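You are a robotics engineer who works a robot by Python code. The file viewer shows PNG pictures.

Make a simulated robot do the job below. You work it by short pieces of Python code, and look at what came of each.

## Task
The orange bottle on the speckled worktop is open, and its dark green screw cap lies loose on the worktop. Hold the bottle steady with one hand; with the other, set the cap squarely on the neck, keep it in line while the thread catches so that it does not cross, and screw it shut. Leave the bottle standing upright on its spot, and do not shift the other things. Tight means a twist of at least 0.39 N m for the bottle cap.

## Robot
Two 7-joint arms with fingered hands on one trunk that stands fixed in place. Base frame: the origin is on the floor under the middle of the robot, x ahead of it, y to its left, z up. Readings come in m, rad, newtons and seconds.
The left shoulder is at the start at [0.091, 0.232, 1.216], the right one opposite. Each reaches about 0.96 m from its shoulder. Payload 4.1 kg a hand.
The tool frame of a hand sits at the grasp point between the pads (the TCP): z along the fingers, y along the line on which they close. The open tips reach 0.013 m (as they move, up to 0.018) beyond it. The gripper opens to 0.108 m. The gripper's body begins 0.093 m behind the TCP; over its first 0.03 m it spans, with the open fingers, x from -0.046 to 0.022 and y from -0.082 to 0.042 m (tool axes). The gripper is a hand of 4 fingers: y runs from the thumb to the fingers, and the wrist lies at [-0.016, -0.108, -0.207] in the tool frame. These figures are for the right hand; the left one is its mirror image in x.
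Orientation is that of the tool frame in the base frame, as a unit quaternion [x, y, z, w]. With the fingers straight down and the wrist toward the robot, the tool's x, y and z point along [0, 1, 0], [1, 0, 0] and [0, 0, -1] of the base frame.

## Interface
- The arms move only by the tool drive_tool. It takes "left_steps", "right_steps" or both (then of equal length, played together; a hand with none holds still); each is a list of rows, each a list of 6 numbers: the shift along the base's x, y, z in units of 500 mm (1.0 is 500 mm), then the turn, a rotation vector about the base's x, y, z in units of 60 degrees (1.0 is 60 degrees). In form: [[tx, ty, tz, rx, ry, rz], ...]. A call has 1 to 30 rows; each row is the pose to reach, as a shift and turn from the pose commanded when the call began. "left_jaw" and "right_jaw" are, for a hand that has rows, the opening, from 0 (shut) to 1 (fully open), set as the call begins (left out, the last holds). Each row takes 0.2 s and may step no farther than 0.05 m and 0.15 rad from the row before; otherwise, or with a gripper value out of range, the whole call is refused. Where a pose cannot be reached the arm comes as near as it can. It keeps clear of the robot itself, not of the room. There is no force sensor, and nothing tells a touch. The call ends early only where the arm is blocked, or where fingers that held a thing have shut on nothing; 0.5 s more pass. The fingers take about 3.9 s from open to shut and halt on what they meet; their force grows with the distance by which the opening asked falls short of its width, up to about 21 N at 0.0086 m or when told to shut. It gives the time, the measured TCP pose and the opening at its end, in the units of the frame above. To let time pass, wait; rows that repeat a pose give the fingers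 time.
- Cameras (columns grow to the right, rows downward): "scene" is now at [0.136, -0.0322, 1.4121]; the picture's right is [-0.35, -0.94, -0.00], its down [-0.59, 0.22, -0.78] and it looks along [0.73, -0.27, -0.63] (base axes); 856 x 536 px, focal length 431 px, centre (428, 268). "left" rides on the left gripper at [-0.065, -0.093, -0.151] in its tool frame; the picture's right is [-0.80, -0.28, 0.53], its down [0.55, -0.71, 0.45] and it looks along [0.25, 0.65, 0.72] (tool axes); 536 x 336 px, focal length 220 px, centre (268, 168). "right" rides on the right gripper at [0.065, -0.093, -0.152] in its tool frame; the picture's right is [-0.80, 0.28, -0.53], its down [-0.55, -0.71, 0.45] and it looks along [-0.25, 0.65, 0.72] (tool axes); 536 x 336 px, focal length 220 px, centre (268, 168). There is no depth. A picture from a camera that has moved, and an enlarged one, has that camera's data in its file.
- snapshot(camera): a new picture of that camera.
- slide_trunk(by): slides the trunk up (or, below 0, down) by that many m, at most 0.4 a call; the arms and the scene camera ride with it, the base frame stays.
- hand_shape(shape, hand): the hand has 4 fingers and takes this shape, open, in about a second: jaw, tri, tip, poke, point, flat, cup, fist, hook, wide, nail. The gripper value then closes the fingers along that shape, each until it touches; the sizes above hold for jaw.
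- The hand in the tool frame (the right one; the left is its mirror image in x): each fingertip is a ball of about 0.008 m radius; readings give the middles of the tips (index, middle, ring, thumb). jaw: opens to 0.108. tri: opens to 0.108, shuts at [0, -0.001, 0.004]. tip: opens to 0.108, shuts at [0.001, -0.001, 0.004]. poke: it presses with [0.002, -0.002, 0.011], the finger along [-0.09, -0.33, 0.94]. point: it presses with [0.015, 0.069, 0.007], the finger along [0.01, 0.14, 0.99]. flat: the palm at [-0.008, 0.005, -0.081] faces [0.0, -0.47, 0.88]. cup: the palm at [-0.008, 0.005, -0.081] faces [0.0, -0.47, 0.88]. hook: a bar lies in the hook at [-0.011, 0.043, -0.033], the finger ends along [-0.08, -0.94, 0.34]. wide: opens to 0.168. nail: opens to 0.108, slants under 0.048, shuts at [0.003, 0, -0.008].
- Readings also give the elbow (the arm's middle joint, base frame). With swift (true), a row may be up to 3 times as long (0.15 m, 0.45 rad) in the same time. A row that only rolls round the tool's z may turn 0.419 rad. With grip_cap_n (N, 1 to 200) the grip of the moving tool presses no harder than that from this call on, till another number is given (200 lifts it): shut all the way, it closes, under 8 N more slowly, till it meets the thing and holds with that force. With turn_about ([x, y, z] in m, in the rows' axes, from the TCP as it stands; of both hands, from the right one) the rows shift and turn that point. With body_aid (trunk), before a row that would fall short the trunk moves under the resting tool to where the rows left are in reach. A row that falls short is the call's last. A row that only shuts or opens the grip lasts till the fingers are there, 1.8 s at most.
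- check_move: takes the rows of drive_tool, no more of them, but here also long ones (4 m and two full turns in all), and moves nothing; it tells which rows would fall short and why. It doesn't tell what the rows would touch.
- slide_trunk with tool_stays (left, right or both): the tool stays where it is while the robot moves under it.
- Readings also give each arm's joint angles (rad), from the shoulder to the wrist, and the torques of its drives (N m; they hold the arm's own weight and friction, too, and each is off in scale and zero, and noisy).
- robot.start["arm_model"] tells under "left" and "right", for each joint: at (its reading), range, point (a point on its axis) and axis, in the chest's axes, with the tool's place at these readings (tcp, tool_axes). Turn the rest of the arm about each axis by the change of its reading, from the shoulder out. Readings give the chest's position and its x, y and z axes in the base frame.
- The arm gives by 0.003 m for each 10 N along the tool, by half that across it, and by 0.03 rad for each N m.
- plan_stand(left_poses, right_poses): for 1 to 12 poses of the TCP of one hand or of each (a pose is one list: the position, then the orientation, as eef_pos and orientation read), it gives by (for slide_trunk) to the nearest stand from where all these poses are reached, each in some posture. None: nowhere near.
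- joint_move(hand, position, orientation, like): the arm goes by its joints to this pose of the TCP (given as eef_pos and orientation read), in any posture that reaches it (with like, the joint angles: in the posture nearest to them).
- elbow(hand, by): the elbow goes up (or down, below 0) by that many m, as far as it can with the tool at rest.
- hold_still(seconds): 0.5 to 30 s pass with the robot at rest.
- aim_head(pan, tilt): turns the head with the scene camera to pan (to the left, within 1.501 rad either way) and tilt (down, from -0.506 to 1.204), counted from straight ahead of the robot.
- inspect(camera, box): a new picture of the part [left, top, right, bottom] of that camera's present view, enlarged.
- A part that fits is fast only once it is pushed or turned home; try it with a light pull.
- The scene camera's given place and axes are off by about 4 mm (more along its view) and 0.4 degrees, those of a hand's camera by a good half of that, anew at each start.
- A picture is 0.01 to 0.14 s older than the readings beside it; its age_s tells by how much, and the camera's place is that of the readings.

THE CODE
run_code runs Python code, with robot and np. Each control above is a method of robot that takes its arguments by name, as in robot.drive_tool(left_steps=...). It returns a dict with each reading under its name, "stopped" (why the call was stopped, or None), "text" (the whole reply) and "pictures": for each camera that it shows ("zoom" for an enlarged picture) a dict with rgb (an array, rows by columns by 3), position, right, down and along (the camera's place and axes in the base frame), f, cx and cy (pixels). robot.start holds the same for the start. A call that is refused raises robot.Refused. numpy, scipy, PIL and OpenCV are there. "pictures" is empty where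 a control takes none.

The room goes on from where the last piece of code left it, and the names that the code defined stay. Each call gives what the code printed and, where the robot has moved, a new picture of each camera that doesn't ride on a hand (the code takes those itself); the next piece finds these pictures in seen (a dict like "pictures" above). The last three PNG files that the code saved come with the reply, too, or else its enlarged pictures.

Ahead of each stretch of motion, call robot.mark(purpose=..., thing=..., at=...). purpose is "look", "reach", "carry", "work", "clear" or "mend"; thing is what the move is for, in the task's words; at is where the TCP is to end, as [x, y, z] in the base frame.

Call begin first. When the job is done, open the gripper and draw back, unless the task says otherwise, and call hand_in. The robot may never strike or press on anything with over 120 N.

Request:
begin()

```text
The code runs in /workdir/runs/start0.
t: 0.0
left_eef_pos: [0.6967, 0.0501, 1.2515]
left_orientation: [0.707, 0.707, 0.0, -0.001]
left_grip_width: 0.1077
left_shape: jaw
left_fingertips: [[-0.0085, 0.0617, 0.0046], [0.0096, 0.0609, 0.0035], [0.0275, 0.0614, 0.0001], [0.0061, -0.0606, 0.0021]]
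left_joint angles: [1.733, 0.759, -1.054, 1.679, 1.253, -1.658, 1.244]
left_joint torques: [23.88, 6.22, 9.42, -2.77, -1.4, 0.59, -0.35]
left_elbow: [0.4397, 0.3488, 1.3279]
right_eef_pos: [0.3503, -0.3411, 1.2619]
right_orientation: [0.708, 0.707, -0.002, -0.001]
right_grip_width: 0.1078
right_shape: jaw
right_fingertips: [[0.0098, 0.0615, 0.004], [-0.0103, 0.0621, 0.0038], [-0.0276, 0.0623, 0.0003], [-0.0064, -0.0609, 0.0015]]
right_joint angles: [0.279, 1.78, 0.667, 2.149, -1.285, 1.719, -2.372]
right_joint torques: [6.74, 14.44, 5.23, -3.29, 0.23, -0.66, -0.09]
right_elbow: [0.1054, -0.606, 1.3]
trunk travel left (down, up): [-0.698, 0.242]
chest position: [0.0043, -0.0018, 1.19]
chest axes: [[1.0, 0.0, -0.0034], [0.0, 1.0, 0.0014], [0.0034, -0.0014, 1.0]]
head pan, tilt: [-0.356, 0.681]
at 0 s; pictures: scene
```

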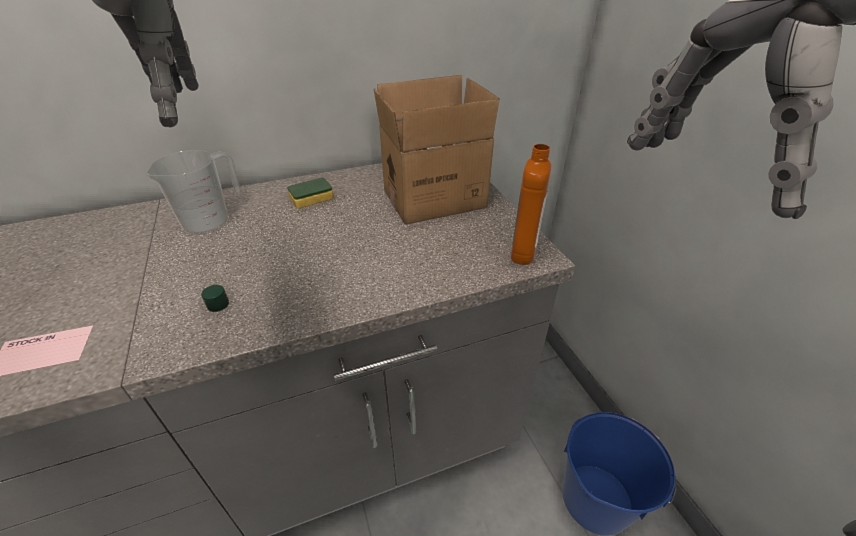

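```python
import json
from PIL import Image
s=robot.start
for k,v in s.items():
    if k not in('pictures','text'): print(k, v)
p=s['pictures']['scene']
print({k:v for k,v in p.items() if k!='rgb'})
z1=robot.inspect(camera='scene',box=[470,130,610,280])
z2=robot.inspect(camera='scene',box=[175,270,255,325])
for z in(z1,z2): print({k:(v if k!='rgb' else v.shape) for k,v in z['pictures']['zoom'].items()})
```

```text
stopped None
t 0.0
left_eef_pos [0.6967, 0.0501, 1.2515]
left_orientation [0.707, 0.707, 0.0, -0.001]
left_grip_width 0.1077
left_shape jaw
left_fingertips [[-0.0085, 0.0617, 0.0046], [0.0096, 0.0609, 0.0035], [0.0275, 0.0614, 0.0001], [0.0061, -0.0606, 0.0021]]
left_joint angles [1.733, 0.759, -1.054, 1.679, 1.253, -1.658, 1.244]
left_joint torques [23.88, 6.22, 9.42, -2.77, -1.4, 0.59, -0.35]
left_elbow [0.4397, 0.3488, 1.3279]
right_eef_pos [0.3503, -0.3411, 1.2619]
right_orientation [0.708, 0.707, -0.002, -0.001]
right_grip_width 0.1078
right_shape jaw
right_fingertips [[0.0098, 0.0615, 0.004], [-0.0103, 0.0621, 0.0038], [-0.0276, 0.0623, 0.0003], [-0.0064, -0.0609, 0.0015]]
right_joint angles [0.279, 1.78, 0.667, 2.149, -1.285, 1.719, -2.372]
right_joint torques [6.74, 14.44, 5.23, -3.29, 0.23, -0.66, -0.09]
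right_elbow [0.1054, -0.606, 1.3]
trunk travel left (down, up) [-0.698, 0.242]
chest position [0.0043, -0.0018, 1.19]
chest axes [[1.0, 0.0, -0.0034], [0.0, 1.0, 0.0014], [0.0034, -0.0014, 1.0]]
head pan, tilt [-0.356, 0.681]
arm_model {'left': {'at': [1.73276, 0.75869, -1.05488, 1.6797, 1.25227, -1.65806, 1.2439], 'range': [[-1.15192, 2.96706], [-0.40143, 2.56563], [-2.56563, 2.56563], [0.03491, 2.51327], [-2.86234, 2.86234], [-2.00713, 2.00713], [-3.00197, 3.00197]], 'point': [[0.066, 0.1674, 0.0003], [0.0874, 0.2335, 0.0244], [0.1889, 0.2772, 0.0556], [0.4353, 0.3506, 0.1377], [0.4853, 0.2599, 0.1752], [0.5797, 0.0692, 0.2721], [0.613, 0.0691, 0.2283]], 'axis': [[0.001, -0.9558, -0.2942], [-0.1645, -0.2903, 0.9427], [-0.884, -0.3806, -0.2714], [0.359, -0.1806, -0.9157], [-0.2016, 0.9429, -0.265], [-0.7531, -0.3223, -0.5736], [-0.6063, 0.0014, 0.7952]], 'slides': [False, False, False, False, False, False, False], 'tcp': [0.6891, 0.0526, 0.0658], 'tool_axes': [[-0.0001, 1.0, -0.0018], [1.0, 0.0001, 0.0056], [0.0056, -0.0018, -1.0]]}, 'right': {'at': [0.27995, 1.77971, 0.66654, 2.14902, -1.28526, 1.71915, -2.37103], 'range': [[-1.15192, 2.96706], [-0.40143, 2.56563], [-2.56563, 2.56563], [0.03491, 2.51327], [-2.86234, 2.86234], [-2.00713, 2.00713], [-3.00197, 3.00197]], 'point': [[0.066, -0.164, 0.0008], [0.072, -0.2373, 0.0017], [0.0748, -0.3495, 0.0261], [0.0997, -0.6055, 0.1079], [0.1605, -0.5551, 0.1849], [0.231, -0.3535, 0.2799], [0.2643, -0.3536, 0.2362]], 'axis': [[-0.001, -0.9549, 0.2969], [-0.9602, -0.082, -0.2671], [0.0244, -0.9769, 0.2123], [-0.8124, 0.1044, 0.5737], [0.4746, 0.6901, 0.5463], [-0.554, 0.7165, -0.4239], [0.6064, -0.0016, -0.7952]], 'slides': [False, False, False, False, False, False, False], 'tcp': [0.3404, -0.3377, 0.0735], 'tool_axes': [[-0.0002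, 1.0, -0.0022], [1.0, 0.0002, 0.0057], [0.0057, -0.0022, -1.0]]}}
{'position': array([ 0.136 , -0.0322,  1.4121]), 'right': array([-3.489e-01, -9.372e-01, -2.000e-04]), 'down': array([-0.5918,  0.2204, -0.7753]), 'along': array([ 0.7267, -0.2704, -0.6316]), 'f': 430.9, 'cx': 428.0, 'cy': 268.0, 'age_s': 0.032}
{'position': array([ 0.136 , -0.0322,  1.4121]), 'right': array([-3.489e-01, -9.372e-01, -2.000e-04]), 'down': array([-0.5918,  0.2204, -0.7753]), 'along': array([ 0.7267, -0.2704, -0.6316]), 'f': 1539.8, 'cx': 27.8, 'cy': 493.1, 'age_s': 0.032, 'rgb': (536, 856, 3)}
{'position': array([ 0.136 , -0.0322,  1.4121]), 'right': array([-3.489e-01, -9.372e-01, -2.000e-04]), 'down': array([-0.5918,  0.2204, -0.7753]), 'along': array([ 0.7267, -0.2704, -0.6316]), 'f': 4199.5, 'cx': 2503.8, 'cy': -19.5, 'age_s': 0.032, 'rgb': (536, 856, 3)}
at 0 s; pictures: 002_zoom.png, 003_zoom.png
```

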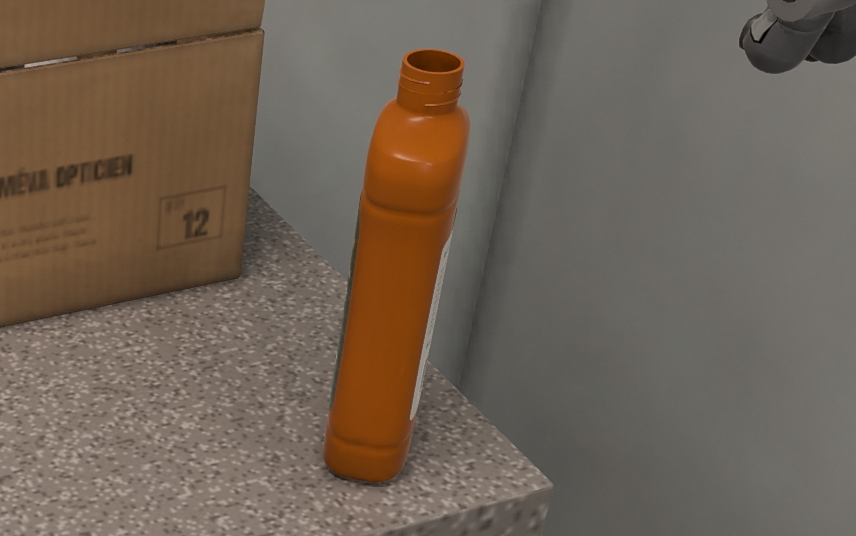

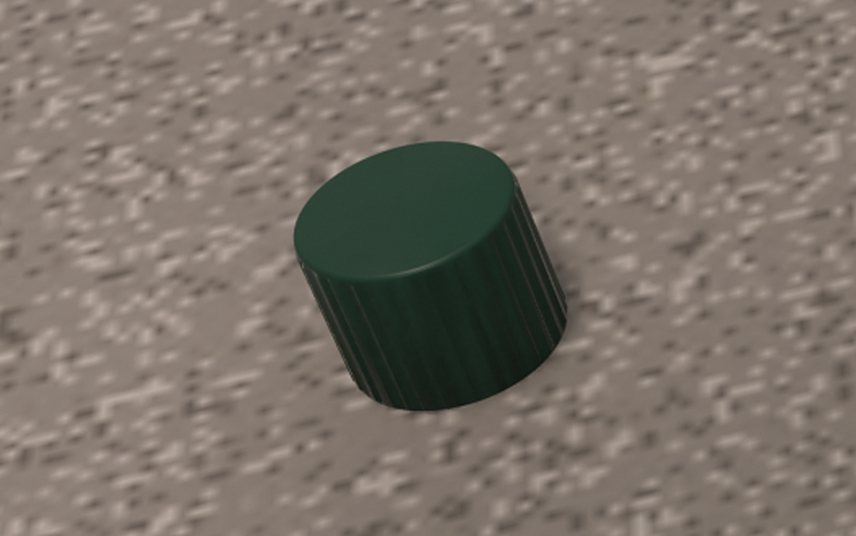

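```python
L0=robot.snapshot(camera='left')['pictures']['left']
R0=robot.snapshot(camera='right')['pictures']['right']
S0=s['pictures']['scene']
for n,p in(('L0',L0),('R0',R0)):
    print({k:v for k,v in p.items() if k!='rgb'})
    Image.fromarray(p['rgb']).resize((1072,672),Image.LANCZOS).save(n+'.png')
```

```text
{'position': array([ 0.604 , -0.0159,  1.4045]), 'right': array([-0.2835, -0.7975, -0.5325]), 'down': array([-0.7065,  0.5492, -0.4464]), 'along': array([ 0.6485,  0.2498, -0.7191]), 'f': 220.2, 'cx': 268.0, 'cy': 168.0, 'age_s': 0.017}
{'position': array([ 0.2556, -0.2767,  1.4113]), 'right': array([ 0.2827, -0.7985,  0.5314]), 'down': array([-0.7071, -0.5479, -0.4472]), 'along': array([ 0.6482, -0.2494, -0.7195]), 'f': 220.2, 'cx': 268.0, 'cy': 168.0, 'age_s': 0.018}
at 0 s; pictures: L0.png, R0.png
```

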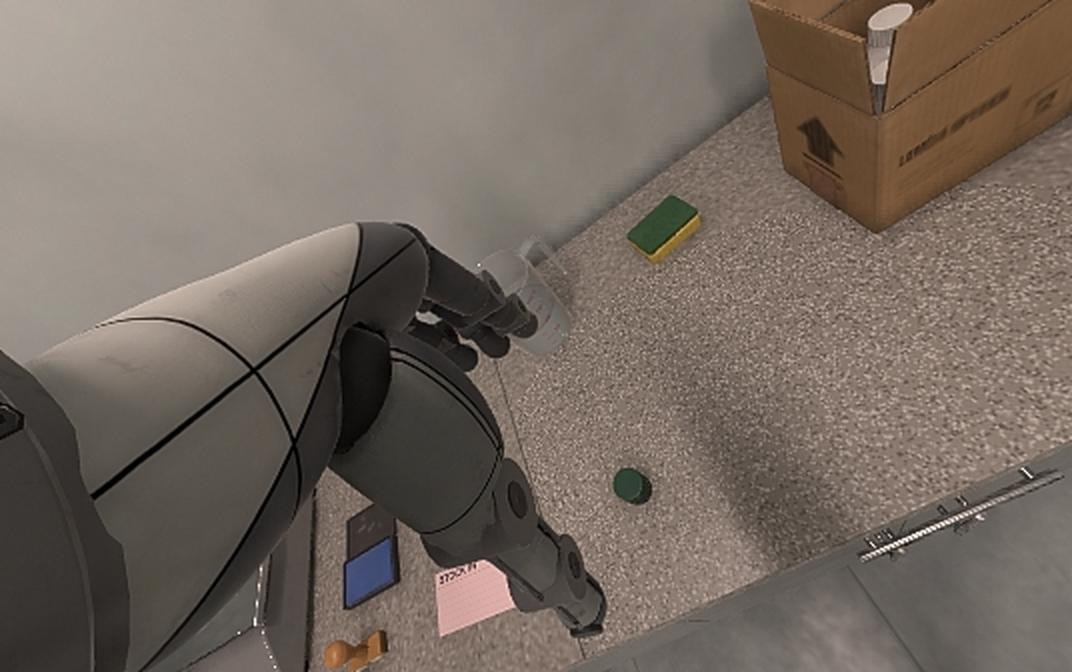

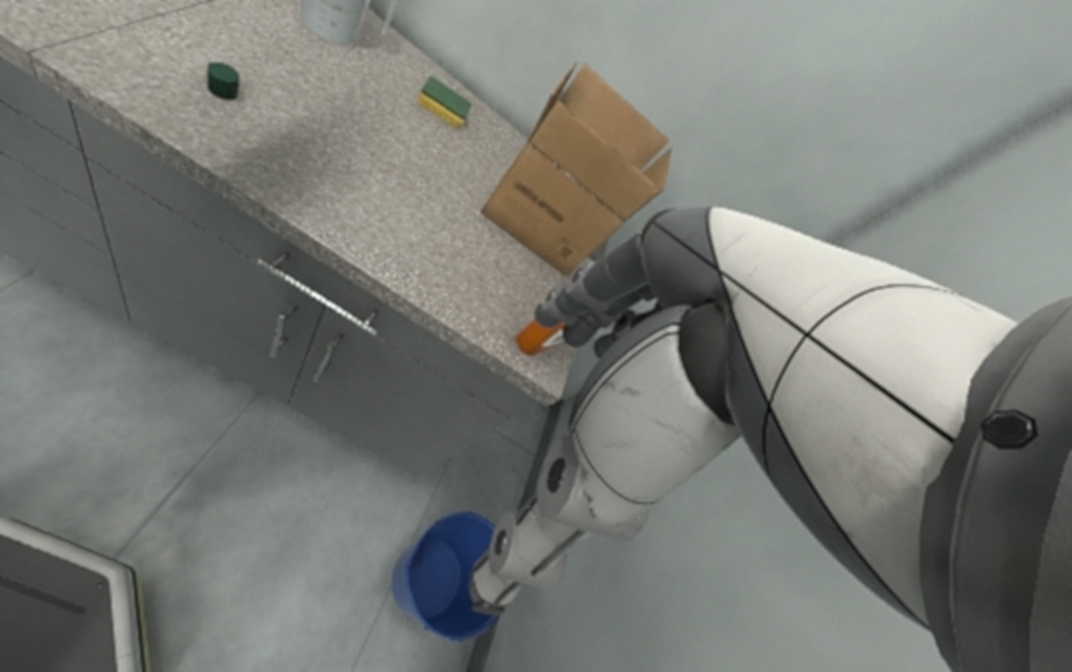

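```python
def ray(p,u,v):
    d=p['along']+p['right']*(u-p['cx'])/p['f']+p['down']*(v-p['cy'])/p['f']
    return np.array(p['position']),d/np.linalg.norm(d)
def proj(p,X):
    d=np.asarray(X)-p['position']; z=d@p['along']
    return np.stack([p['cx']+p['f']*(d@p['right'])/z,p['cy']+p['f']*(d@p['down'])/z],-1)
def tri(rays):
    A=np.zeros((3,3));b=np.zeros(3)
    for o,d in rays:
        M=np.eye(3)-np.outer(d,d);A+=M;b+=M@o
    X=np.linalg.solve(A,b)
    return X,[float(np.linalg.norm(np.cross(X-o,d))) for o,d in rays]
def onz(p,u,v,z):
    o,d=ray(p,u,v);return o+d*(z-o[2])/d[2]
Zb=z1['pictures']['zoom'];Zc=z2['pictures']['zoom']
ZLc=robot.inspect(camera='left',box=[285,223,345,263])['pictures']['zoom']
ZRc=robot.inspect(camera='right',box=[82,20,142,60])['pictures']['zoom']
ZRb=robot.inspect(camera='right',box=[235,145,315,210])['pictures']['zoom']
print(tri([ray(S0,405.5,224),ray(L0,878/2,233/2),ray(R0,482/2,211/2)]))
print(tri([ray(S0,574,266),ray(R0,559/2,400/2)]))
print(tri([ray(S0,122,387),ray(R0,30/2,52/2),ray(L0,583/2,657/2)]))
```

```text
(array([ 0.90874084, -0.26995529,  0.88146439]), [0.003508791358398468, 0.0024285810722942847, 0.003921347008693962])
(array([ 0.66058916, -0.54159324,  0.86907254]), [0.0032334164905136673, 0.0032334164905138104])
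(array([0.65673176, 0.25734773, 0.87030025]), [0.002834262916553568, 0.005093255623746697, 0.0027477029100423144])
at 0 s; pictures: 006_zoom.png, 007_zoom.png, 008_zoom.png
```

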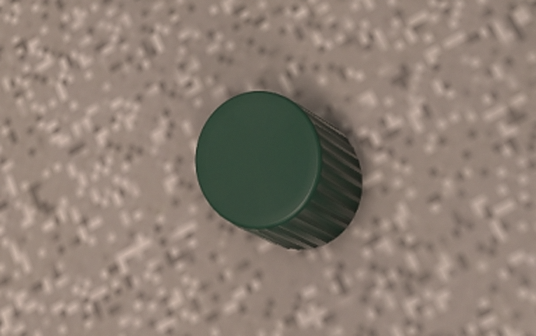

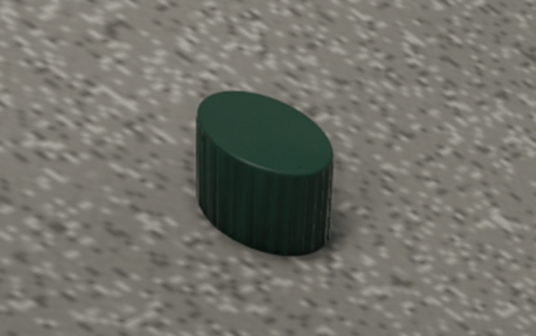

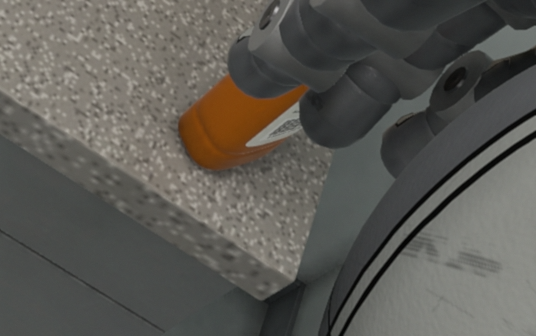

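```python
Xc,e=tri([ray(Zc,404,210),ray(ZLc,258,160),ray(ZRc,264,133)])
print('cap top',Xc,e)
print(tri([ray(Zc,404,210),ray(ZLc,258,160)]),tri([ray(ZLc,258,160),ray(ZRc,264,133)]))
zt=Xc[2]
for p,pts in((ZLc,[(196,158),(320,162),(256,91),(258,229)]),(Zc,[(294,238),(515,182),(440,141),(370,280)])):
    print([onz(p,u,v,zt).round(4) for u,v in pts])
print('cap bottom', tri([ray(Zc,458,340),ray(ZLc,301,183),ray(ZRc,264,212)]))
for z in(0.87,0.875):
    print('bottle base',[onz(Zb,u,v,z).round(4) for u,v in[(328,468),(362,482),(390,483),(405,468)]])
    print([onz(ZRb,u,v,z).round(4) for u,v in[(183,147),(195,164),(212,170),(250,160),(281,143)]])
    print('corner',onz(Zb,553,484,z),onz(ZRb,296,280,z))
print(tri([ray(Zb,553,484),ray(ZRb,296,280)]))
o,d=ray(Zb,433.5,61)
for z in(1.08,1.09,1.10,1.11,1.12): print(onz(Zb,433.5,61,z))
Zn=robot.inspect(camera='scene',box=[505,135,575,185])['pictures']['zoom']
Zf=robot.inspect(camera='scene',box=[490,215,570,275])['pictures']['zoom']
```

```text
cap top [0.78527698 0.12118144 0.90667808] [0.00414960215377331, 0.002392810537190433, 0.003956225756682588]
(array([0.78131201, 0.12171494, 0.91107414]), [0.002306557245373083, 0.002306557245373118]) (array([0.78375699, 0.11824955, 0.9078792 ]), [0.002410009209650764, 0.0024100092096507137])
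[array([0.7915, 0.1367, 0.9067]), array([0.7744, 0.105 , 0.9067]), array([0.7998, 0.1128, 0.9067]), array([0.7666, 0.1285, 0.9067])]
[array([0.7865, 0.1437, 0.9067]), array([0.7887, 0.1069, 0.9067]), array([0.8053, 0.1196, 0.9067]), array([0.7702, 0.1308, 0.9067])]
cap bottom (array([0.7850935 , 0.12100398, 0.8755757 ]), [0.00424272192508936, 0.002625696514256949, 0.004334411273587285])
bottle base [array([ 0.7213, -0.4322,  0.87  ]), array([ 0.7034, -0.4438,  0.87  ]), array([ 0.6971, -0.4581,  0.87  ]), array([ 0.706 , -0.4732,  0.87  ])]
[array([ 0.7001, -0.441 ,  0.87  ]), array([ 0.694 , -0.4527,  0.87  ]), array([ 0.6977, -0.4647,  0.87  ]), array([ 0.7225, -0.4866,  0.87  ]), array([ 0.7505, -0.5033,  0.87  ])]
corner [ 0.66436108 -0.54342051  0.87      ] [ 0.66117674 -0.54416991  0.87      ]
bottle base [array([ 0.7159, -0.4285,  0.875 ]), array([ 0.6981, -0.4401,  0.875 ]), array([ 0.6919, -0.4542,  0.875 ]), array([ 0.7008, -0.4691,  0.875 ])]
[array([ 0.696 , -0.4395,  0.875 ]), array([ 0.69  , -0.4511,  0.875 ]), array([ 0.6936, -0.463 ,  0.875 ]), array([ 0.7182, -0.4847,  0.875 ]), array([ 0.7459, -0.5012,  0.875 ])]
corner [ 0.6594878  -0.53870532  0.875     ] [ 0.65743042 -0.54169928  0.875     ]
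(array([ 0.66349536, -0.54432336,  0.86907962]), [0.0014520331939284316, 0.001452033193928494])
[ 0.77828124 -0.49670375  1.08      ]
[ 0.75894125 -0.48271689  1.09      ]
[ 0.73960125 -0.46873003  1.1       ]
[ 0.72026126 -0.45474316  1.11      ]
[ 0.70092126 -0.4407563   1.12      ]
at 0 s; pictures: 009_zoom.png, 010_zoom.png
```

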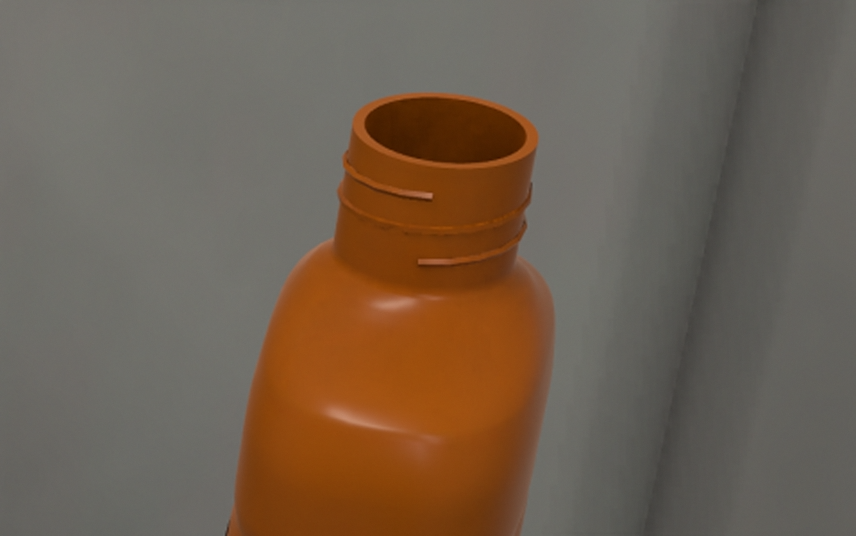

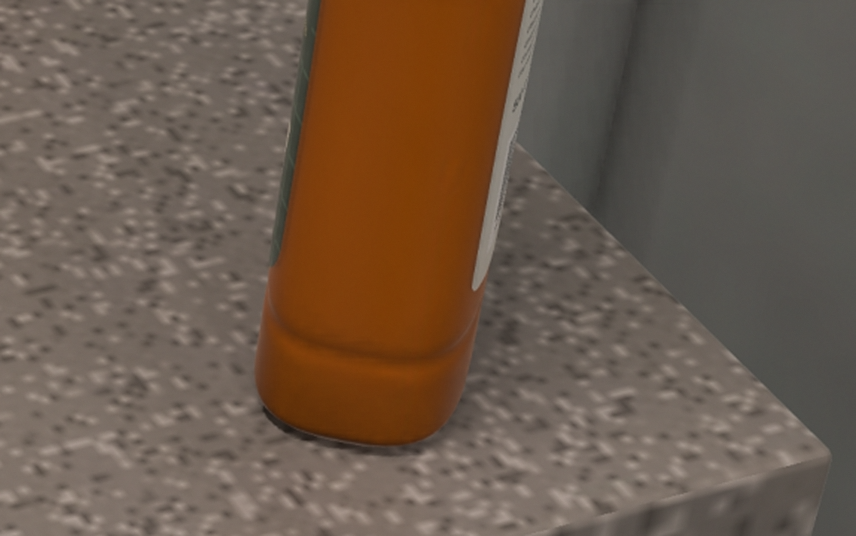

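```python
from scipy.spatial.transform import Rotation as Rot
from scipy.optimize import least_squares
AM=s['arm_model']
def fk(side,q,full=False):
    m=AM[side]; R=np.eye(3); t=np.zeros(3); pts=[];axs=[]
    for i in range(7):
        a=np.array(m['axis'][i]);a/=np.linalg.norm(a);p=np.array(m['point'][i])
        pts.append(R@p+t);axs.append(R@a)
        Ri=Rot.from_rotvec(a*(q[i]-m['at'][i])).as_matrix()
        t=R@(p-Ri@p)+t;R=R@Ri
    T=R@np.array(m['tcp'])+t; A=R@np.array(m['tool_axes']).T
    return (T,A,np.array(pts),np.array(axs)) if full else (T,A)
def Rz(deg): return Rot.from_euler('z',deg,degrees=True).as_matrix()
Rdown=np.array([[0,1,0],[1,0,0],[0,0,-1.]]).T
def down(yaw): return Rz(yaw)@Rdown
def side(az,yleft=True,pitch=0):
    z=np.array([np.cos(np.radians(pitch)),0,-np.sin(np.radians(pitch))]);y=np.array([0,1.,0])*(1 if yleft else -1)
    return Rz(az)@np.stack([np.cross(y,z),y,z],1)
def pose(P,R): return [float(x) for x in P]+[float(x) for x in Rot.from_matrix(R).as_quat()]
B=np.array([0.727,-0.464])
for nm,P,R in [('side yleft',[*B,1.0],side(-33,True)),('side flipped',[*B,1.0],side(-33,False)),('side flipped near',[0.712,-0.454,1.0],side(-30,False)),('side yleft -75',[*B,1.0],side(-75,True)),('down',[*B,1.12],down(-47))]:
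    r=robot.plan_stand(left_poses=[pose(P,R)]); print(nm,r['text'])
for nm,P,R in [('cap',[0.784,0.12,0.89],down(25)),('neck',[*B,1.12],down(25)),('neck',[*B,1.12],down(-90)),('side',[*B,1.0],side(-33,False))]:
    r=robot.plan_stand(right_poses=[pose(P,R)]); print('R',nm,r['text'])
```

```text
side yleft by: None
side flipped by: None
side flipped near by: None
side yleft -75 by: None
down by: None
R cap by: -0.1
R neck by: 0.1
R neck by: 0.1
R side by: 0.0
at 0 s; pictures: scene
```

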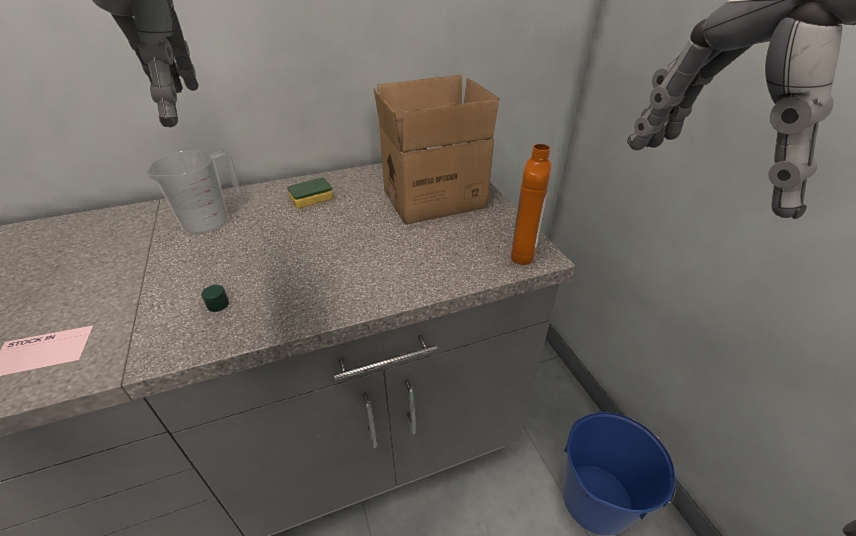

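```python
CH=np.array(s['chest position']);CA=np.array(s['chest axes']).T
def fkb(sd,q,dz=0):
    T,A,P,X=fk(sd,q,True); c=CH+[0,0,dz]
    return c+CA@T,CA@A,c+P@CA.T,X@CA.T
def ik(sd,P,R,q0,dz=0,w=0.002):
    rg=np.array(AM[sd]['range']);lo=rg[:,0]+0.05;hi=rg[:,1]-0.05
    q0=np.clip(q0,lo+1e-4,hi-1e-4)
    def f(q):
        T,A,_,_=fkb(sd,q,dz)
        return np.r_[T-P,0.3*Rot.from_matrix(A@R.T).as_rotvec(),w*(q-q0)]
    r=least_squares(f,q0,bounds=(lo,hi))
    return r.x,np.linalg.norm(r.fun[:6])
print(fkb('left',s['left_joint angles'])[0],fkb('right',s['right_joint angles'])[0])
for W in [(0.715,-0.08),(0.715,0.0),(0.715,0.08)]:
  for dz in (0,):
    q00,_=ik('left',np.array([*W,1.11]),down(0),np.array(s['left_joint angles']),dz)
    out=[]
    for sg in(1,-1):
        q=q00.copy();last=0
        for yaw in range(0,sg*240,sg*10):
            q1,e=ik('left',np.array([*W,1.11]),down(yaw),q,dz)
            if e>0.001:break
            q=q1;last=yaw
        out.append((last,q.round(2)))
    print(W,dz,out)
def cur(r,sd): return np.array(r[sd+'_eef_pos']),Rot.from_quat(r[sd+'_orientation']).as_matrix()
def row(P0,R0,P,R): return [*((np.asarray(P)-P0)/0.5).tolist(),*(Rot.from_matrix(R@R0.T).as_rotvec()/np.radians(60)).tolist()]
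PL,RL=cur(s,'left');PR,RR=cur(s,'right')
for W in [(0.715,-0.08),(0.715,0.0),(0.715,0.08)]:
    rows=[row(PL,RL,[0.784,0.12,0.89],down(0)),row(PL,RL,[*W,1.15],down(30))]+[row(PL,RL,[*W,1.11],down(y)) for y in (50,20,-10,-40,-70,-90,-110,-130,-150)]
    print(W,robot.check_move(left_steps=rows)['text'])
```

```text
[0.69366533 0.05080187 1.25401617] [ 0.34489556 -0.33963138  1.26177777]
(0.715, -0.08) 0 [(80, array([ 1.94, -0.1 , -1.64,  0.47,  1.59, -1.96,  2.21])), (-110, array([ 1.65,  0.25, -0.82,  0.71,  1.85, -1.62, -1.06]))]
(0.715, 0.0) 0 [(100, array([ 2.  ,  0.05, -1.96,  0.62,  2.04, -1.96,  2.5 ])), (-120, array([ 1.62,  0.36, -0.81,  0.74,  1.91, -1.78, -1.25]))]
(0.715, 0.08) 0 [(120, array([ 2.03,  0.08, -2.39,  0.56,  2.5 , -1.96,  2.6 ])), (-130, array([ 1.6 ,  0.43, -0.8 ,  0.69,  1.93, -1.95, -1.48]))]
(0.715, -0.08) left hand would fall short: row 10, 11 (row 10: the arm is stretched; short by 0.001 m and 0.227 rad; no clear posture reaches the last pose from here; it does with the tool turned by [-0.14, -0.506, 0.0] rad about the base axes; with body_aid the robot looks for a place from which the rows are in reach)
left fingertips at the last pose, as now bent (base frame): [[0.657, -0.102, 1.108], [0.667, -0.119, 1.108], [0.675, -0.135, 1.112], [0.771, -0.055, 1.109]]
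(0.715, 0.0) left hand would fall short: row 11 (row 11: joint 6 at its end (1 is at the shoulder); short by 0.002 m and 0.349 rad; no clear posture reaches the last pose from here; it does with the tool turned by [-0.14, -0.506, 0.0] rad about the base axes; with body_aid the robot looks for a place from which the rows are in reach)
left fingertips at the last pose, as now bent (base frame): [[0.657, -0.022, 1.108], [0.667, -0.039, 1.108], [0.675, -0.055, 1.112], [0.771, 0.025, 1.109]]
(0.715, 0.08) left hand would fall short: row 11 (row 11: joint 6 at its end (1 is at the shoulder); short by 0.0 m and 0.209 rad; no clear posture reaches the last pose from here; it does with the tool turned by [0.262, -0.454, 0.0] rad about the base axes; with body_aid the robot looks for a place from which the rows are in reach)
left fingertips at the last pose, as now bent (base frame): [[0.657, 0.058, 1.108], [0.667, 0.041, 1.108], [0.675, 0.025, 1.112], [0.771, 0.105, 1.109]]
at 0 s; pictures: scene
```

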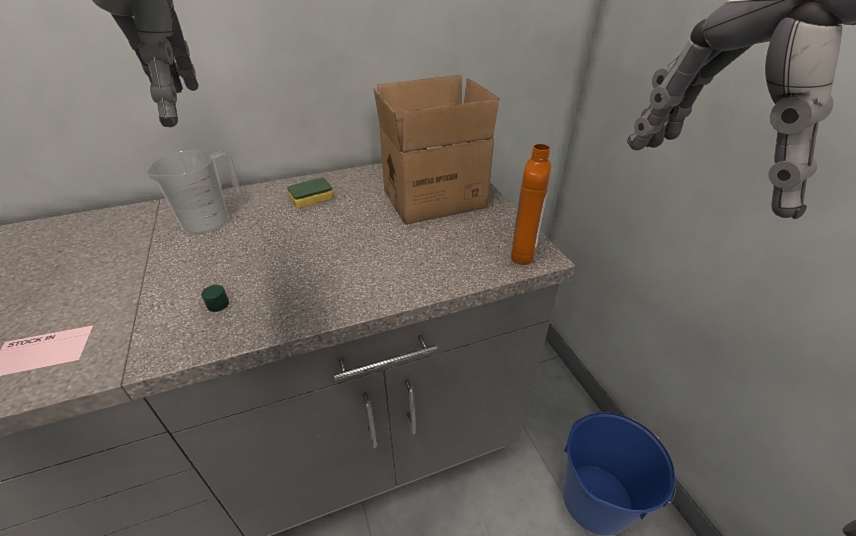

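```python
from scipy.spatial.transform import Slerp
def ease(n,a=0.25):
    # trapezoid speed profile, n samples in (0,1]
    t=(np.arange(n)+0.5)/n; v=np.minimum(1,np.minimum(t,1-t)/a); c=np.cumsum(v); return c/c[-1]
def bez(pts,u):
    pts=[np.asarray(p,float) for p in pts]
    while len(pts)>1: pts=[(1-u)*a+u*b for a,b in zip(pts[:-1],pts[1:])]
    return pts[0]
def path(pts,Ra,Rb,n,a=0.25,rend=1.0):
    sl=Slerp([0,1],Rot.from_matrix([Ra,Rb]))
    return [(bez(pts,u),sl(min(1,u/rend)).as_matrix()) for u in ease(n,a)]
def rows_of(P0,R0,pth): return [row(P0,R0,P,R) for P,R in pth]
def steps(P0,R0,pth):
    a=[(P0,R0)]+pth
    return max(np.linalg.norm(x[0]-y[0]) for x,y in zip(a[:-1],a[1:])),max(Rot.from_matrix(x[1]@y[1].T).magnitude() for x,y in zip(a[:-1],a[1:]))
def dirv(az): return np.array([np.cos(np.radians(az)),np.sin(np.radians(az)),0])
G=np.array([*B,1.0]);az=-38
pre=G-0.11*dirv(az)
p1=path([PR,[0.45,-0.34,1.10],pre-0.05*dirv(az),pre],RR,side(az,False),24)
p2=path([pre,G],side(az,False),side(az,False),5)
p3=path([G,[0.715,0,1.0]],side(az,False),side(35,False),10)
print(steps(PR,RR,p1))
q=np.array(s['right_joint angles'])
for i,(P,R) in enumerate(p1+p2+p3):
    q,e=ik('right',P,R,q)
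    if i%3==2 or i==28: print(i,P.round(3),q.round(2),round(e,4),'elbow',fkb('right',q)[2][3].round(2),'wrist',fkb('right',q)[2][5].round(2))
print(robot.check_move(right_steps=rows_of(PR,RR,p1[1::2]+p2+p3))['text'])
# other landmarks
zT=0.872
print('box',[onz(S0,u,v,zT).round(3) for u,v in[(405.5,224),(487,207),(384,190)]],'jug',onz(S0,205,222,zT).round(3))
print('wall foot',onz(S0,560,356,0).round(3),onz(S0,700,530,0).round(3))
```

```text
(np.float64(0.029596732758327936), 0.13964503119809207)
2 [ 0.363 -0.341  1.242] [ 0.26  1.72  0.67  2.21 -1.39  1.69 -2.28] 0.0 elbow [ 0.11 -0.61  1.28] wrist [ 0.24 -0.36  1.44]
5 [ 0.404 -0.343  1.186] [ 0.19  1.57  0.66  2.41 -1.72  1.64 -1.98] 0.0 elbow [ 0.12 -0.62  1.21] wrist [ 0.24 -0.35  1.35]
8 [ 0.461 -0.348  1.122] [-1.1   1.91  1.39  2.46 -2.27  1.24 -1.21] 0.0241 elbow [ 0.09 -0.6   1.33] wrist [ 0.28 -0.33  1.26]
11 [ 0.518 -0.357  1.07 ] [-0.99  2.52  0.81  2.46 -2.69  1.66 -0.12] 0.0143 elbow [ 0.27 -0.48  1.4 ] wrist [ 0.32 -0.28  1.14]
14 [ 0.57  -0.368  1.032] [-1.1   2.52  0.85  2.33 -2.72  1.72  0.16] 0.064 elbow [ 0.28 -0.49  1.38] wrist [ 0.36 -0.29  1.12]
17 [ 0.612 -0.381  1.008] [-1.1   2.52  0.85  2.19 -2.58  1.71  0.42] 0.1317 elbow [ 0.28 -0.49  1.38] wrist [ 0.4  -0.3   1.12]
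20 [ 0.635 -0.392  1.001] [-1.1   2.52  0.88  2.08 -2.43  1.71  0.62] 0.171 elbow [ 0.28 -0.49  1.38] wrist [ 0.42 -0.3   1.14]
23 [ 0.64  -0.396  1.   ] [-1.1   2.52  0.89  2.05 -2.38  1.71  0.69] 0.1814 elbow [ 0.28 -0.49  1.38] wrist [ 0.43 -0.3   1.14]
26 [ 0.695 -0.439  1.   ] [-1.1   2.52  0.84  1.92 -2.42  1.58  0.62] 0.1853 elbow [ 0.28 -0.49  1.38] wrist [ 0.47 -0.33  1.14]
28 [ 0.727 -0.464  1.   ] [-1.1   2.52  0.82  1.84 -2.43  1.5   0.59] 0.1912 elbow [ 0.28 -0.49  1.38] wrist [ 0.48 -0.35  1.15]
29 [ 0.727 -0.452  1.   ] [-1.1   2.52  0.83  1.86 -2.45  1.49  0.59] 0.1906 elbow [ 0.28 -0.49  1.38] wrist [ 0.48 -0.35  1.15]
32 [ 0.723 -0.293  1.   ] [-1.1   2.52  0.94  2.08 -2.65  1.38  0.55] 0.1951 elbow [ 0.28 -0.49  1.38] wrist [ 0.44 -0.3   1.15]
35 [ 0.718 -0.11   1.   ] [-1.1   2.52  1.06  2.2  -2.81  1.1   0.45] 0.2232 elbow [ 0.28 -0.48  1.38] wrist [ 0.42 -0.26  1.17]
38 [0.715 0.    1.   ] [-1.1   2.52  1.15  2.21 -2.81  0.88  0.34] 0.2546 elbow [ 0.28 -0.48  1.39] wrist [ 0.42 -0.24  1.19]
right hand would fall short: row 4, 5, 6, 7, 8, 9, 10, 11, 12, 13, 14, 15, 16, 17, 18, 19, 20, 21, 22, 23, 24, 25, 26, 27 (row 4: joint 4 at its end (1 is at the shoulder); short by 0.015 m and 0.07 rad; another posture of the arm reaches the last pose; with body_aid the robot looks for a place from which the rows are in reach)
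right fingertips at the last pose, as now bent (base frame): [[0.75, -0.047, 1.009], [0.751, -0.048, 0.99], [0.748, -0.05, 0.972], [0.679, 0.052, 0.993]]
box [array([ 0.923, -0.271,  0.872]), array([ 0.925, -0.477,  0.872]), array([ 1.092, -0.268,  0.872])] jug [1.091 0.156 0.872]
wall foot [ 1.028 -0.948  0.   ] [ 0.324 -0.964  0.   ]
at 0 s; pictures: scene
```

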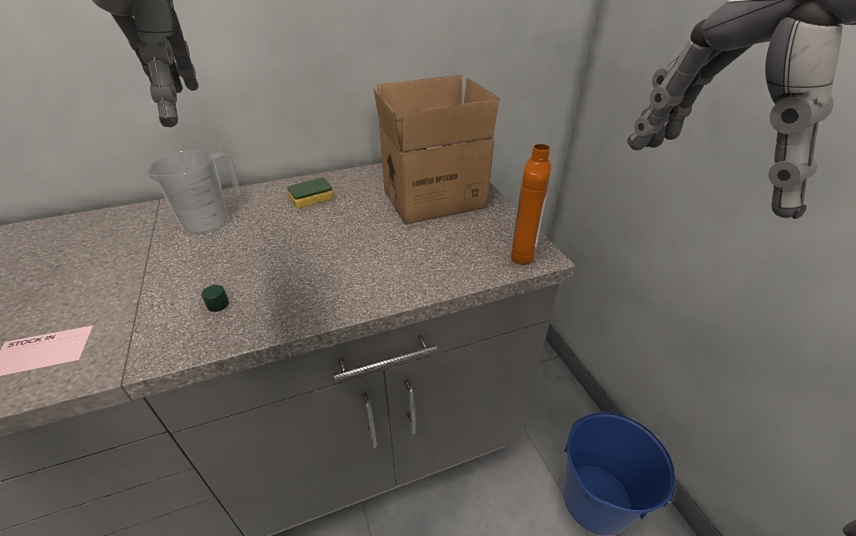

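```python
rng=np.random.default_rng(0)
def sols(sd,P,R,n=40,dz=0):
    rg=np.array(AM[sd]['range']);out=[]
    for i in range(n):
        q,e=ik(sd,P,R,rng.uniform(rg[:,0],rg[:,1]),dz,w=0.0005)
        if e<0.001: out.append(q)
    return sorted(out,key=lambda q:(q[5]>0,fkb(sd,q,dz)[2][3][1]))
for nm,P,R in[('pre',pre,side(az,False)),('pre pitch 25',pre+[0.01,-0.01,0.045],side(az,False,25)),('W',np.array([0.715,0,1.0]),side(40,False))]:
    print(nm)
    for q in sols('right',P,R,30): print(q.round(2),fkb('right',q)[2][3].round(2))
```

```text
pre
[ 0.47  0.41 -0.53  1.57 -1.04 -1.93  2.95] [ 0.28 -0.36  0.89]
[ 0.47  0.41 -0.53  1.57 -1.04 -1.93  2.95] [ 0.28 -0.36  0.89]
[ 0.47  0.41 -0.53  1.57 -1.04 -1.93  2.95] [ 0.28 -0.36  0.89]
[ 0.47  0.4  -0.52  1.56 -1.05 -1.93  2.95] [ 0.28 -0.36  0.89]
[ 0.39 -0.06  0.04  1.53 -1.57 -1.39  2.81] [ 0.24 -0.2   0.85]
[ 0.45 -0.35  0.43  1.55 -1.89 -1.06  2.87] [ 0.24 -0.11  0.87]
[ 0.45 -0.35  0.43  1.55 -1.89 -1.06  2.87] [ 0.24 -0.11  0.87]
[ 0.45 -0.35  0.43  1.55 -1.89 -1.06  2.87] [ 0.24 -0.11  0.87]
[ 0.45  0.43 -0.37  1.94  1.99  1.96 -0.59] [ 0.27 -0.37  0.89]
[ 1.72  0.63 -2.32  1.58 -2.14  1.96  1.07] [ 0.46 -0.32  1.28]
[ 0.38  0.21 -0.18  1.94  1.82  1.71 -0.68] [ 0.25 -0.3   0.85]
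pre pitch 25
[ 1.85  0.93 -2.26  2.04  1.15 -1.86 -2.19] [ 0.41 -0.41  1.35]
[ 2.02  0.78 -2.52  2.04  1.27 -1.63 -2.11] [ 0.41 -0.35  1.39]
[ 0.61  0.22 -0.19  1.66 -0.99 -1.96  2.34] [ 0.33 -0.29  0.9 ]
[ 0.61  0.22 -0.19  1.66 -0.99 -1.96  2.34] [ 0.33 -0.29  0.9 ]
[ 0.61  0.22 -0.19  1.66 -0.99 -1.96  2.34] [ 0.33 -0.29  0.9 ]
[ 0.61  0.22 -0.19  1.66 -0.99 -1.96  2.34] [ 0.33 -0.29  0.9 ]
[ 0.61  0.22 -0.19  1.66 -0.99 -1.96  2.34] [ 0.33 -0.29  0.9 ]
[ 0.61  0.22 -0.19  1.66 -0.99 -1.96  2.34] [ 0.33 -0.29  0.9 ]
[ 0.61  0.09 -0.04  1.65 -1.14 -1.82  2.27] [ 0.32 -0.25  0.89]
[ 0.61  0.02  0.03  1.64 -1.21 -1.75  2.23] [ 0.32 -0.22  0.89]
[ 0.74 -0.35  0.52  1.63 -1.57 -1.31  2.15] [ 0.32 -0.09  0.93]
[ 0.74 -0.35  0.52  1.63 -1.57 -1.31  2.15] [ 0.32 -0.09  0.93]
[ 1.79  0.93 -2.02  1.68 -2.1   1.89  0.54] [ 0.41 -0.41  1.33]
[ 1.85  0.9  -2.12  1.67 -2.04  1.83  0.57] [ 0.42 -0.39  1.35]
[ 2.05  0.69 -2.52  1.64 -1.79  1.53  0.68] [ 0.42 -0.31  1.4 ]
[ 0.58  0.21 -0.    2.02  2.03  1.96 -1.21] [ 0.32 -0.29  0.9 ]
[ 0.58  0.21 -0.    2.02  2.03  1.96 -1.21] [ 0.32 -0.29  0.9 ]
[ 0.6  -0.12  0.26  2.04  1.82  1.6  -1.34] [ 0.31 -0.18  0.89]
[ 0.69 -0.35  0.5   2.05  1.69  1.33 -1.38] [ 0.31 -0.09  0.92]
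[ 0.69 -0.35  0.5   2.05  1.69  1.33 -1.38] [ 0.31 -0.09  0.92]
[ 2.12 -0.31  2.52  1.79 -0.25  0.39 -0.04] [0.38 0.01 1.3 ]
[ 2.12 -0.31  2.52  1.79 -0.25  0.39 -0.04] [0.38 0.01 1.3 ]
[ 2.1  -0.35  2.46  1.82 -0.1   0.36 -0.17] [0.37 0.02 1.29]
W
[ 0.89  0.55 -1.34  1.71 -0.63 -1.29 -2.95] [ 0.39 -0.37  1.  ]
[ 0.89  0.55 -1.34  1.71 -0.63 -1.29 -2.95] [ 0.39 -0.37  1.  ]
[ 0.89  0.55 -1.34  1.71 -0.63 -1.29 -2.95] [ 0.39 -0.37  1.  ]
[ 1.18  0.62 -1.71  1.74 -0.46 -1.45 -2.66] [ 0.43 -0.36  1.09]
[ 1.28  0.61 -1.84  1.75 -0.39 -1.49 -2.55] [ 0.45 -0.35  1.12]
[ 0.57  0.32 -0.89  1.67 -0.82 -1.01  2.95] [ 0.31 -0.32  0.89]
[ 0.57  0.32 -0.89  1.67 -0.82 -1.01  2.95] [ 0.31 -0.32  0.89]
[ 1.51  0.56 -2.14  1.78 -0.23 -1.56 -2.29] [ 0.47 -0.31  1.19]
[ 1.58  0.52 -2.23  1.79 -0.17 -1.58 -2.2 ] [ 0.47 -0.29  1.22]
[ 0.41  0.09 -0.62  1.65 -0.9  -0.8   2.68] [ 0.25 -0.24  0.85]
[ 1.74  0.41 -2.44  1.82 -0.02 -1.59 -1.98] [ 0.47 -0.24  1.26]
[ 0.27 -0.33 -0.25  1.64 -0.87 -0.47  2.13] [ 0.19 -0.1   0.85]
[ 0.26 -0.35 -0.24  1.64 -0.86 -0.46  2.1 ] [ 0.18 -0.09  0.85]
[ 0.26 -0.35 -0.24  1.64 -0.86 -0.46  2.1 ] [ 0.18 -0.09  0.85]
[ 0.26 -0.35 -0.24  1.64 -0.86 -0.46  2.1 ] [ 0.18 -0.09  0.85]
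[ 0.26 -0.35 -0.24  1.64 -0.86 -0.46  2.1 ] [ 0.18 -0.09  0.85]
[ 0.89  0.57 -1.03  1.92  2.69  1.31 -0.18] [ 0.39 -0.38  1.01]
[ 0.81  0.53 -0.93  1.92  2.66  1.25 -0.27] [ 0.37 -0.37  0.98]
[ 0.63  0.4  -0.7   1.93  2.62  1.1  -0.51] [ 0.33 -0.34  0.92]
[ 0.29 -0.16 -0.12  1.87  2.81  0.6  -1.41] [ 0.2  -0.17  0.84]
[ 1.97  0.13 -2.43  1.75 -2.81  1.52  1.22] [ 0.44 -0.11  1.31]
[ 1.97  0.13 -2.43  1.75 -2.81  1.52  1.22] [ 0.44 -0.11  1.31]
at 0 s; pictures: none, as the robot has not moved
```

```python
az=52
pre=G-0.11*dirv(az)
for nm,P,R in[('pre',pre,side(az,False)),('G',G,side(az,False)),('W',np.array([0.715,0,1.0]),side(52,False)),('W75',np.array([0.715,0,1.0]),side(75,False))]:
    print(nm); last=None
    for q in sols('right',P,R,24):
        if last is None or abs(q-last).max()>0.1: print(q.round(2),fkb('right',q)[2][3].round(2))
        last=q
p1=path([PR,[0.55,-0.50,1.15],pre],RR,side(az,False),18)
p2=path([pre,G],side(az,False),side(az,False),3)
p3=path([G,[0.715,0,1.0]],side(az,False),side(az,False),9)
q=np.array(s['right_joint angles'])
for i,(P,R) in enumerate(p1+p2+p3):
    q,e=ik('right',P,R,q)
    if i%3==2: print(i,P.round(3),q.round(2),round(e,4),'elbow',fkb('right',q)[2][3].round(2),'wrist',fkb('right',q)[2][5].round(2))
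print(robot.check_move(right_steps=rows_of(PR,RR,p1+p2+p3))['text'])
```

```text
pre
[ 0.99  1.53 -1.74  1.22 -1.87 -0.85 -1.01] [ 0.22 -0.6   1.22]
[ 0.07  1.22 -0.04  1.47  2.81 -0.32 -0.02] [ 0.12 -0.6   1.06]
[ 0.04  1.09  0.11  1.56  2.29 -0.33  0.39] [ 0.11 -0.58  1.02]
[ 1.43  1.41 -2.51  1.19 -1.52 -1.12 -1.04] [ 0.27 -0.57  1.26]
[ 0.33  0.43  0.79  1.62  1.31 -1.1   0.67] [ 0.22 -0.41  0.88]
[ 1.51  0.7   2.52  1.31 -0.44 -1.81 -0.62] [ 0.44 -0.41  1.22]
[ 0.56  0.27  1.11  1.61  1.08 -1.42  0.54] [ 0.3  -0.35  0.9 ]
[ 0.67  0.24  1.24  1.6   0.98 -1.53  0.47] [ 0.33 -0.33  0.92]
[ 0.8   0.22  1.4   1.59  0.85 -1.65  0.38] [ 0.37 -0.32  0.94]
[ 1.07  0.27  1.74  1.53  0.54 -1.85  0.12] [ 0.42 -0.31  1.02]
[ 0.45  1.53 -1.04  1.63  1.45  0.61  1.62] [ 0.16 -0.61  1.17]
[ 0.68  1.57 -1.36  1.64  1.54  0.72  1.61] [ 0.18 -0.61  1.2 ]
[ 0.11  1.33 -0.48  1.59  1.05  0.37  1.82] [ 0.12 -0.61  1.09]
[ 0.05  1.11 -0.23  1.44  0.22  0.33  2.45] [ 0.12 -0.58  1.02]
[ 0.08  0.93  0.    1.3  -0.46  0.47  2.95] [ 0.13 -0.55  0.97]
[ 0.21  0.62  0.51  1.2  -1.28  0.83 -2.95] [ 0.18 -0.47  0.9 ]
G
[ 0.57  1.34 -0.85  1.29 -2.26 -0.4  -0.99] [ 0.22 -0.59  1.13]
[ 0.67  1.37 -1.03  1.28 -2.1  -0.47 -1.07] [ 0.22 -0.59  1.15]
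[ 0.45  1.28 -0.59  1.34 -2.6  -0.28 -0.76] [ 0.2  -0.59  1.1 ]
[ 0.4   1.25 -0.48  1.38 -2.81 -0.23 -0.59] [ 0.2  -0.59  1.09]
[ 0.83  1.4  -1.32  1.26 -1.91 -0.57 -1.15] [ 0.24 -0.59  1.17]
[ 0.99  1.4  -1.59  1.26 -1.77 -0.67 -1.19] [ 0.26 -0.58  1.19]
[ 0.22  1.   -0.21  1.65  1.26 -0.08  1.33] [ 0.17 -0.55  0.99]
[ 0.25  0.61  0.26  1.65  1.29 -0.58  0.94] [ 0.2  -0.46  0.9 ]
[ 0.34  0.43  0.48  1.65  1.19 -0.81  0.82] [ 0.23 -0.4   0.88]
[ 0.5   0.23  0.77  1.64  1.05 -1.1   0.66] [ 0.28 -0.33  0.88]
[ 1.54  0.4   2.37  1.41 -0.17 -1.74 -0.5 ] [ 0.47 -0.3   1.19]
[ 1.35  0.19  2.01  1.5   0.2  -1.76 -0.17] [ 0.46 -0.25  1.11]
[ 1.07  1.43 -1.68  1.67  1.88  0.71  1.34] [ 0.26 -0.58  1.21]
[ 1.32  1.38 -2.07  1.66  1.94  0.87  1.42] [ 0.29 -0.56  1.24]
[ 0.27  0.68  0.16  1.25 -1.13  0.51 -2.95] [ 0.2  -0.48  0.92]
[ 0.34  0.49  0.46  1.23 -1.5   0.74 -2.86] [ 0.23 -0.42  0.89]
W
[ 0.97  0.69 -1.44  1.71 -0.67 -1.05 -2.77] [ 0.39 -0.41  1.04]
[ 1.08  0.71 -1.58  1.72 -0.63 -1.11 -2.67] [ 0.41 -0.41  1.07]
[ 0.88  0.66 -1.31  1.71 -0.69 -0.99 -2.88] [ 0.38 -0.4   1.01]
[ 0.56  0.42 -0.86  1.69 -0.73 -0.75  2.95] [ 0.3  -0.35  0.9 ]
[ 1.52  0.64 -2.18  1.75 -0.45 -1.33 -2.21] [ 0.46 -0.34  1.21]
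[ 0.36  0.05 -0.49  1.7  -0.57 -0.55  2.3 ] [ 0.23 -0.24  0.84]
[ 0.29 -0.35 -0.16  1.78 -0.15 -0.53  1.42] [ 0.19 -0.1   0.85]
[ 0.94  0.69 -1.09  1.92  2.76  1.05 -0.08] [ 0.39 -0.41  1.04]
[ 1.11  0.73 -1.32  1.92  2.76  1.15  0.12] [ 0.42 -0.41  1.1 ]
[ 0.3  -0.18  0.04  1.75 -2.81  0.51 -2.04] [ 0.21 -0.16  0.84]
[ 0.29 -0.26  0.1   1.73 -2.73  0.51 -2.21] [ 0.2  -0.14  0.84]
W75
[ 0.9   0.78 -1.22  1.51 -1.21 -0.37 -2.3 ] [ 0.37 -0.44  1.04]
[ 0.6   0.55 -0.81  1.59 -0.58 -0.19  2.95] [ 0.31 -0.4   0.93]
[ 0.46  0.3  -0.51  1.76  0.33 -0.4   1.75] [ 0.27 -0.32  0.87]
[ 1.72  0.6  -2.52  1.54 -0.86 -1.12 -1.62] [ 0.46 -0.31  1.27]
[ 0.91  0.8  -1.01  1.78  2.81  0.4  -0.07] [ 0.37 -0.45  1.05]
[ 1.07  0.85 -1.27  1.82  2.6   0.54  0.29] [ 0.4  -0.45  1.1 ]
[ 1.14  0.85 -1.37  1.83  2.55  0.6   0.4 ] [ 0.4  -0.44  1.12]
[ 1.42  0.82 -1.78  1.85  2.45  0.83  0.75] [ 0.44 -0.41  1.2 ]
[ 0.55  0.47 -0.48  1.51 -2.01  0.23 -2.02] [ 0.3  -0.38  0.91]
[ 1.57  0.75 -2.    1.84  2.44  0.97  0.91] [ 0.45 -0.37  1.24]
[ 0.42 -0.04  0.08  1.5  -2.04  0.69 -2.61] [ 0.25 -0.21  0.85]
[ 0.44 -0.22  0.3   1.51 -2.13  0.86 -2.76] [ 0.25 -0.15  0.86]
2 [ 0.379 -0.364  1.245] [ 0.23  1.64  0.67  2.1  -1.39  1.7  -2.4 ] 0.0 elbow [ 0.12 -0.62  1.24] wrist [ 0.26 -0.4   1.45]
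5 [ 0.455 -0.421  1.197] [ 0.13  1.32  0.69  1.96 -1.57  1.57 -2.49] 0.0 elbow [ 0.12 -0.61  1.12] wrist [ 0.31 -0.5   1.37]
8 [ 0.527 -0.473  1.14 ] [ 0.11  1.05  0.66  1.77 -1.65  1.35 -2.59] 0.0 elbow [ 0.13 -0.58  1.02] wrist [ 0.36 -0.58  1.26]
11 [ 0.591 -0.514  1.081] [ 0.16  0.8   0.64  1.54 -1.64  1.17 -2.7 ] 0.0 elbow [ 0.15 -0.52  0.94] wrist [ 0.4  -0.63  1.14]
14 [ 0.643 -0.543  1.022] [ 0.25  0.58  0.68  1.29 -1.55  1.03 -2.85] 0.0 elbow [ 0.19 -0.46  0.9 ] wrist [ 0.43 -0.65  1.03]
17 [ 0.659 -0.551  1.   ] [ 0.29  0.52  0.71  1.2  -1.5   0.99 -2.92] 0.0 elbow [ 0.21 -0.44  0.89] wrist [ 0.45 -0.65  0.98]
20 [ 0.727 -0.464  1.   ] [ 0.38  0.41  0.6   1.24 -1.64  0.85 -2.86] 0.0 elbow [ 0.24 -0.4   0.88] wrist [ 0.51 -0.56  0.98]
23 [ 0.724 -0.335  1.   ] [ 0.32  0.23  0.48  1.52 -1.89  0.74 -2.63] 0.0 elbow [ 0.22 -0.33  0.85] wrist [ 0.51 -0.43  0.98]
26 [ 0.718 -0.129  1.   ] [ 0.3  -0.15  0.32  1.74 -2.37  0.66 -2.46] 0.0 elbow [ 0.21 -0.19  0.83] wrist [ 0.51 -0.23  0.98]
29 [0.715 0.    1.   ] [ 0.29 -0.35  0.18  1.71 -2.64  0.53 -2.4 ] 0.0 elbow [ 0.19 -0.11  0.85] wrist [ 0.5  -0.1   0.98]
right hand would fall short: row 30 (row 30: the arm would meet the robot's body; short by 0.004 m and 0.0 rad; another posture of the arm reaches the last pose; with body_aid the robot looks for a place from which the rows are in reach)
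right fingertips at the last pose, as now bent (base frame): [[0.762, -0.034, 1.009], [0.763, -0.034, 0.99], [0.761, -0.037, 0.972], [0.665, 0.04, 0.993]]
at 0 s; pictures: scene
```

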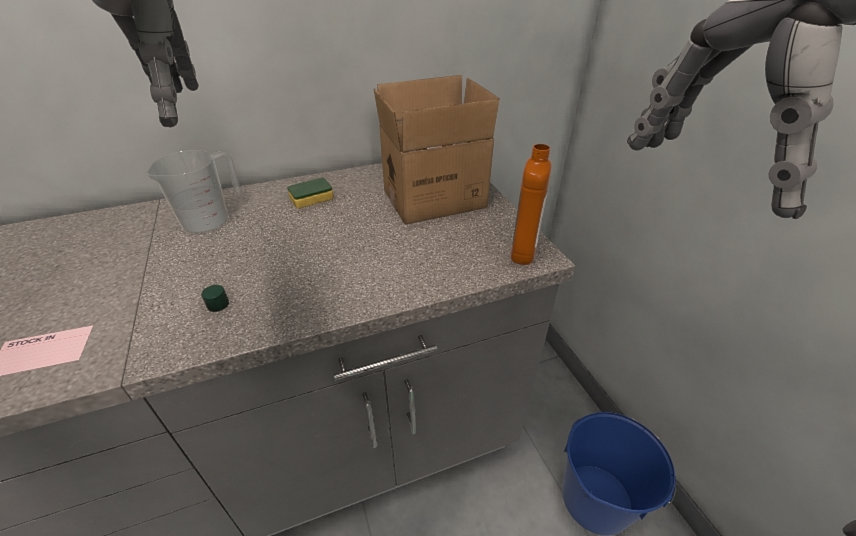

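```python
G=np.array([0.729,-0.468,1.01])
for a,Wy,aw in[(42,-0.03,72),(52,-0.03,72),(62,-0.03,72),(52,0.0,80)]:
    pre=G-0.10*dirv(a)
    p1=path([PR,[0.55,-0.52,1.10],pre],RR,side(a,False),16)
    p2=path([pre,G],side(a,False),side(a,False),3)
    p3=path([G,[0.72,Wy,1.01]],side(a,False),side(aw,False),10)
    print(a,Wy,aw,steps(PR,RR,p1),robot.check_move(right_steps=rows_of(PR,RR,p1+p2+p3))['text'].split('\n')[0])
# height of the upper groove on the near face
o,d=ray(Zb,405,215); o2,d2=ray(Zb,366,449)
rad=np.linalg.norm(np.array([0.696,-0.447])-o[:2])
print(o+d*rad/np.linalg.norm(d[:2]),o2+d2*rad/np.linalg.norm(d2[:2]))
```

```text
42 -0.03 72 (np.float64(0.04561316192096042), 0.14493831551318145) every row is in reach
52 -0.03 72 (np.float64(0.04612360090136213), 0.13992835174397375) every row is in reach
62 -0.03 72 (np.float64(0.04663494721208899), 0.1359464931898804) right hand would fall short: row 15, 16 (row 15: joint 7 at its end (1 is at the shoulder); short by 0.011 m and 0.052 rad; another posture of the arm reaches the last pose; with body_aid the robot looks for a place from which the rows are in reach)
52 0.0 80 (np.float64(0.04612360090136213), 0.13992835174397375) every row is in reach
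[ 0.70114123 -0.43996761  1.04071738] [ 0.70062526 -0.44068177  0.89621403]
at 0 s; pictures: scene
```

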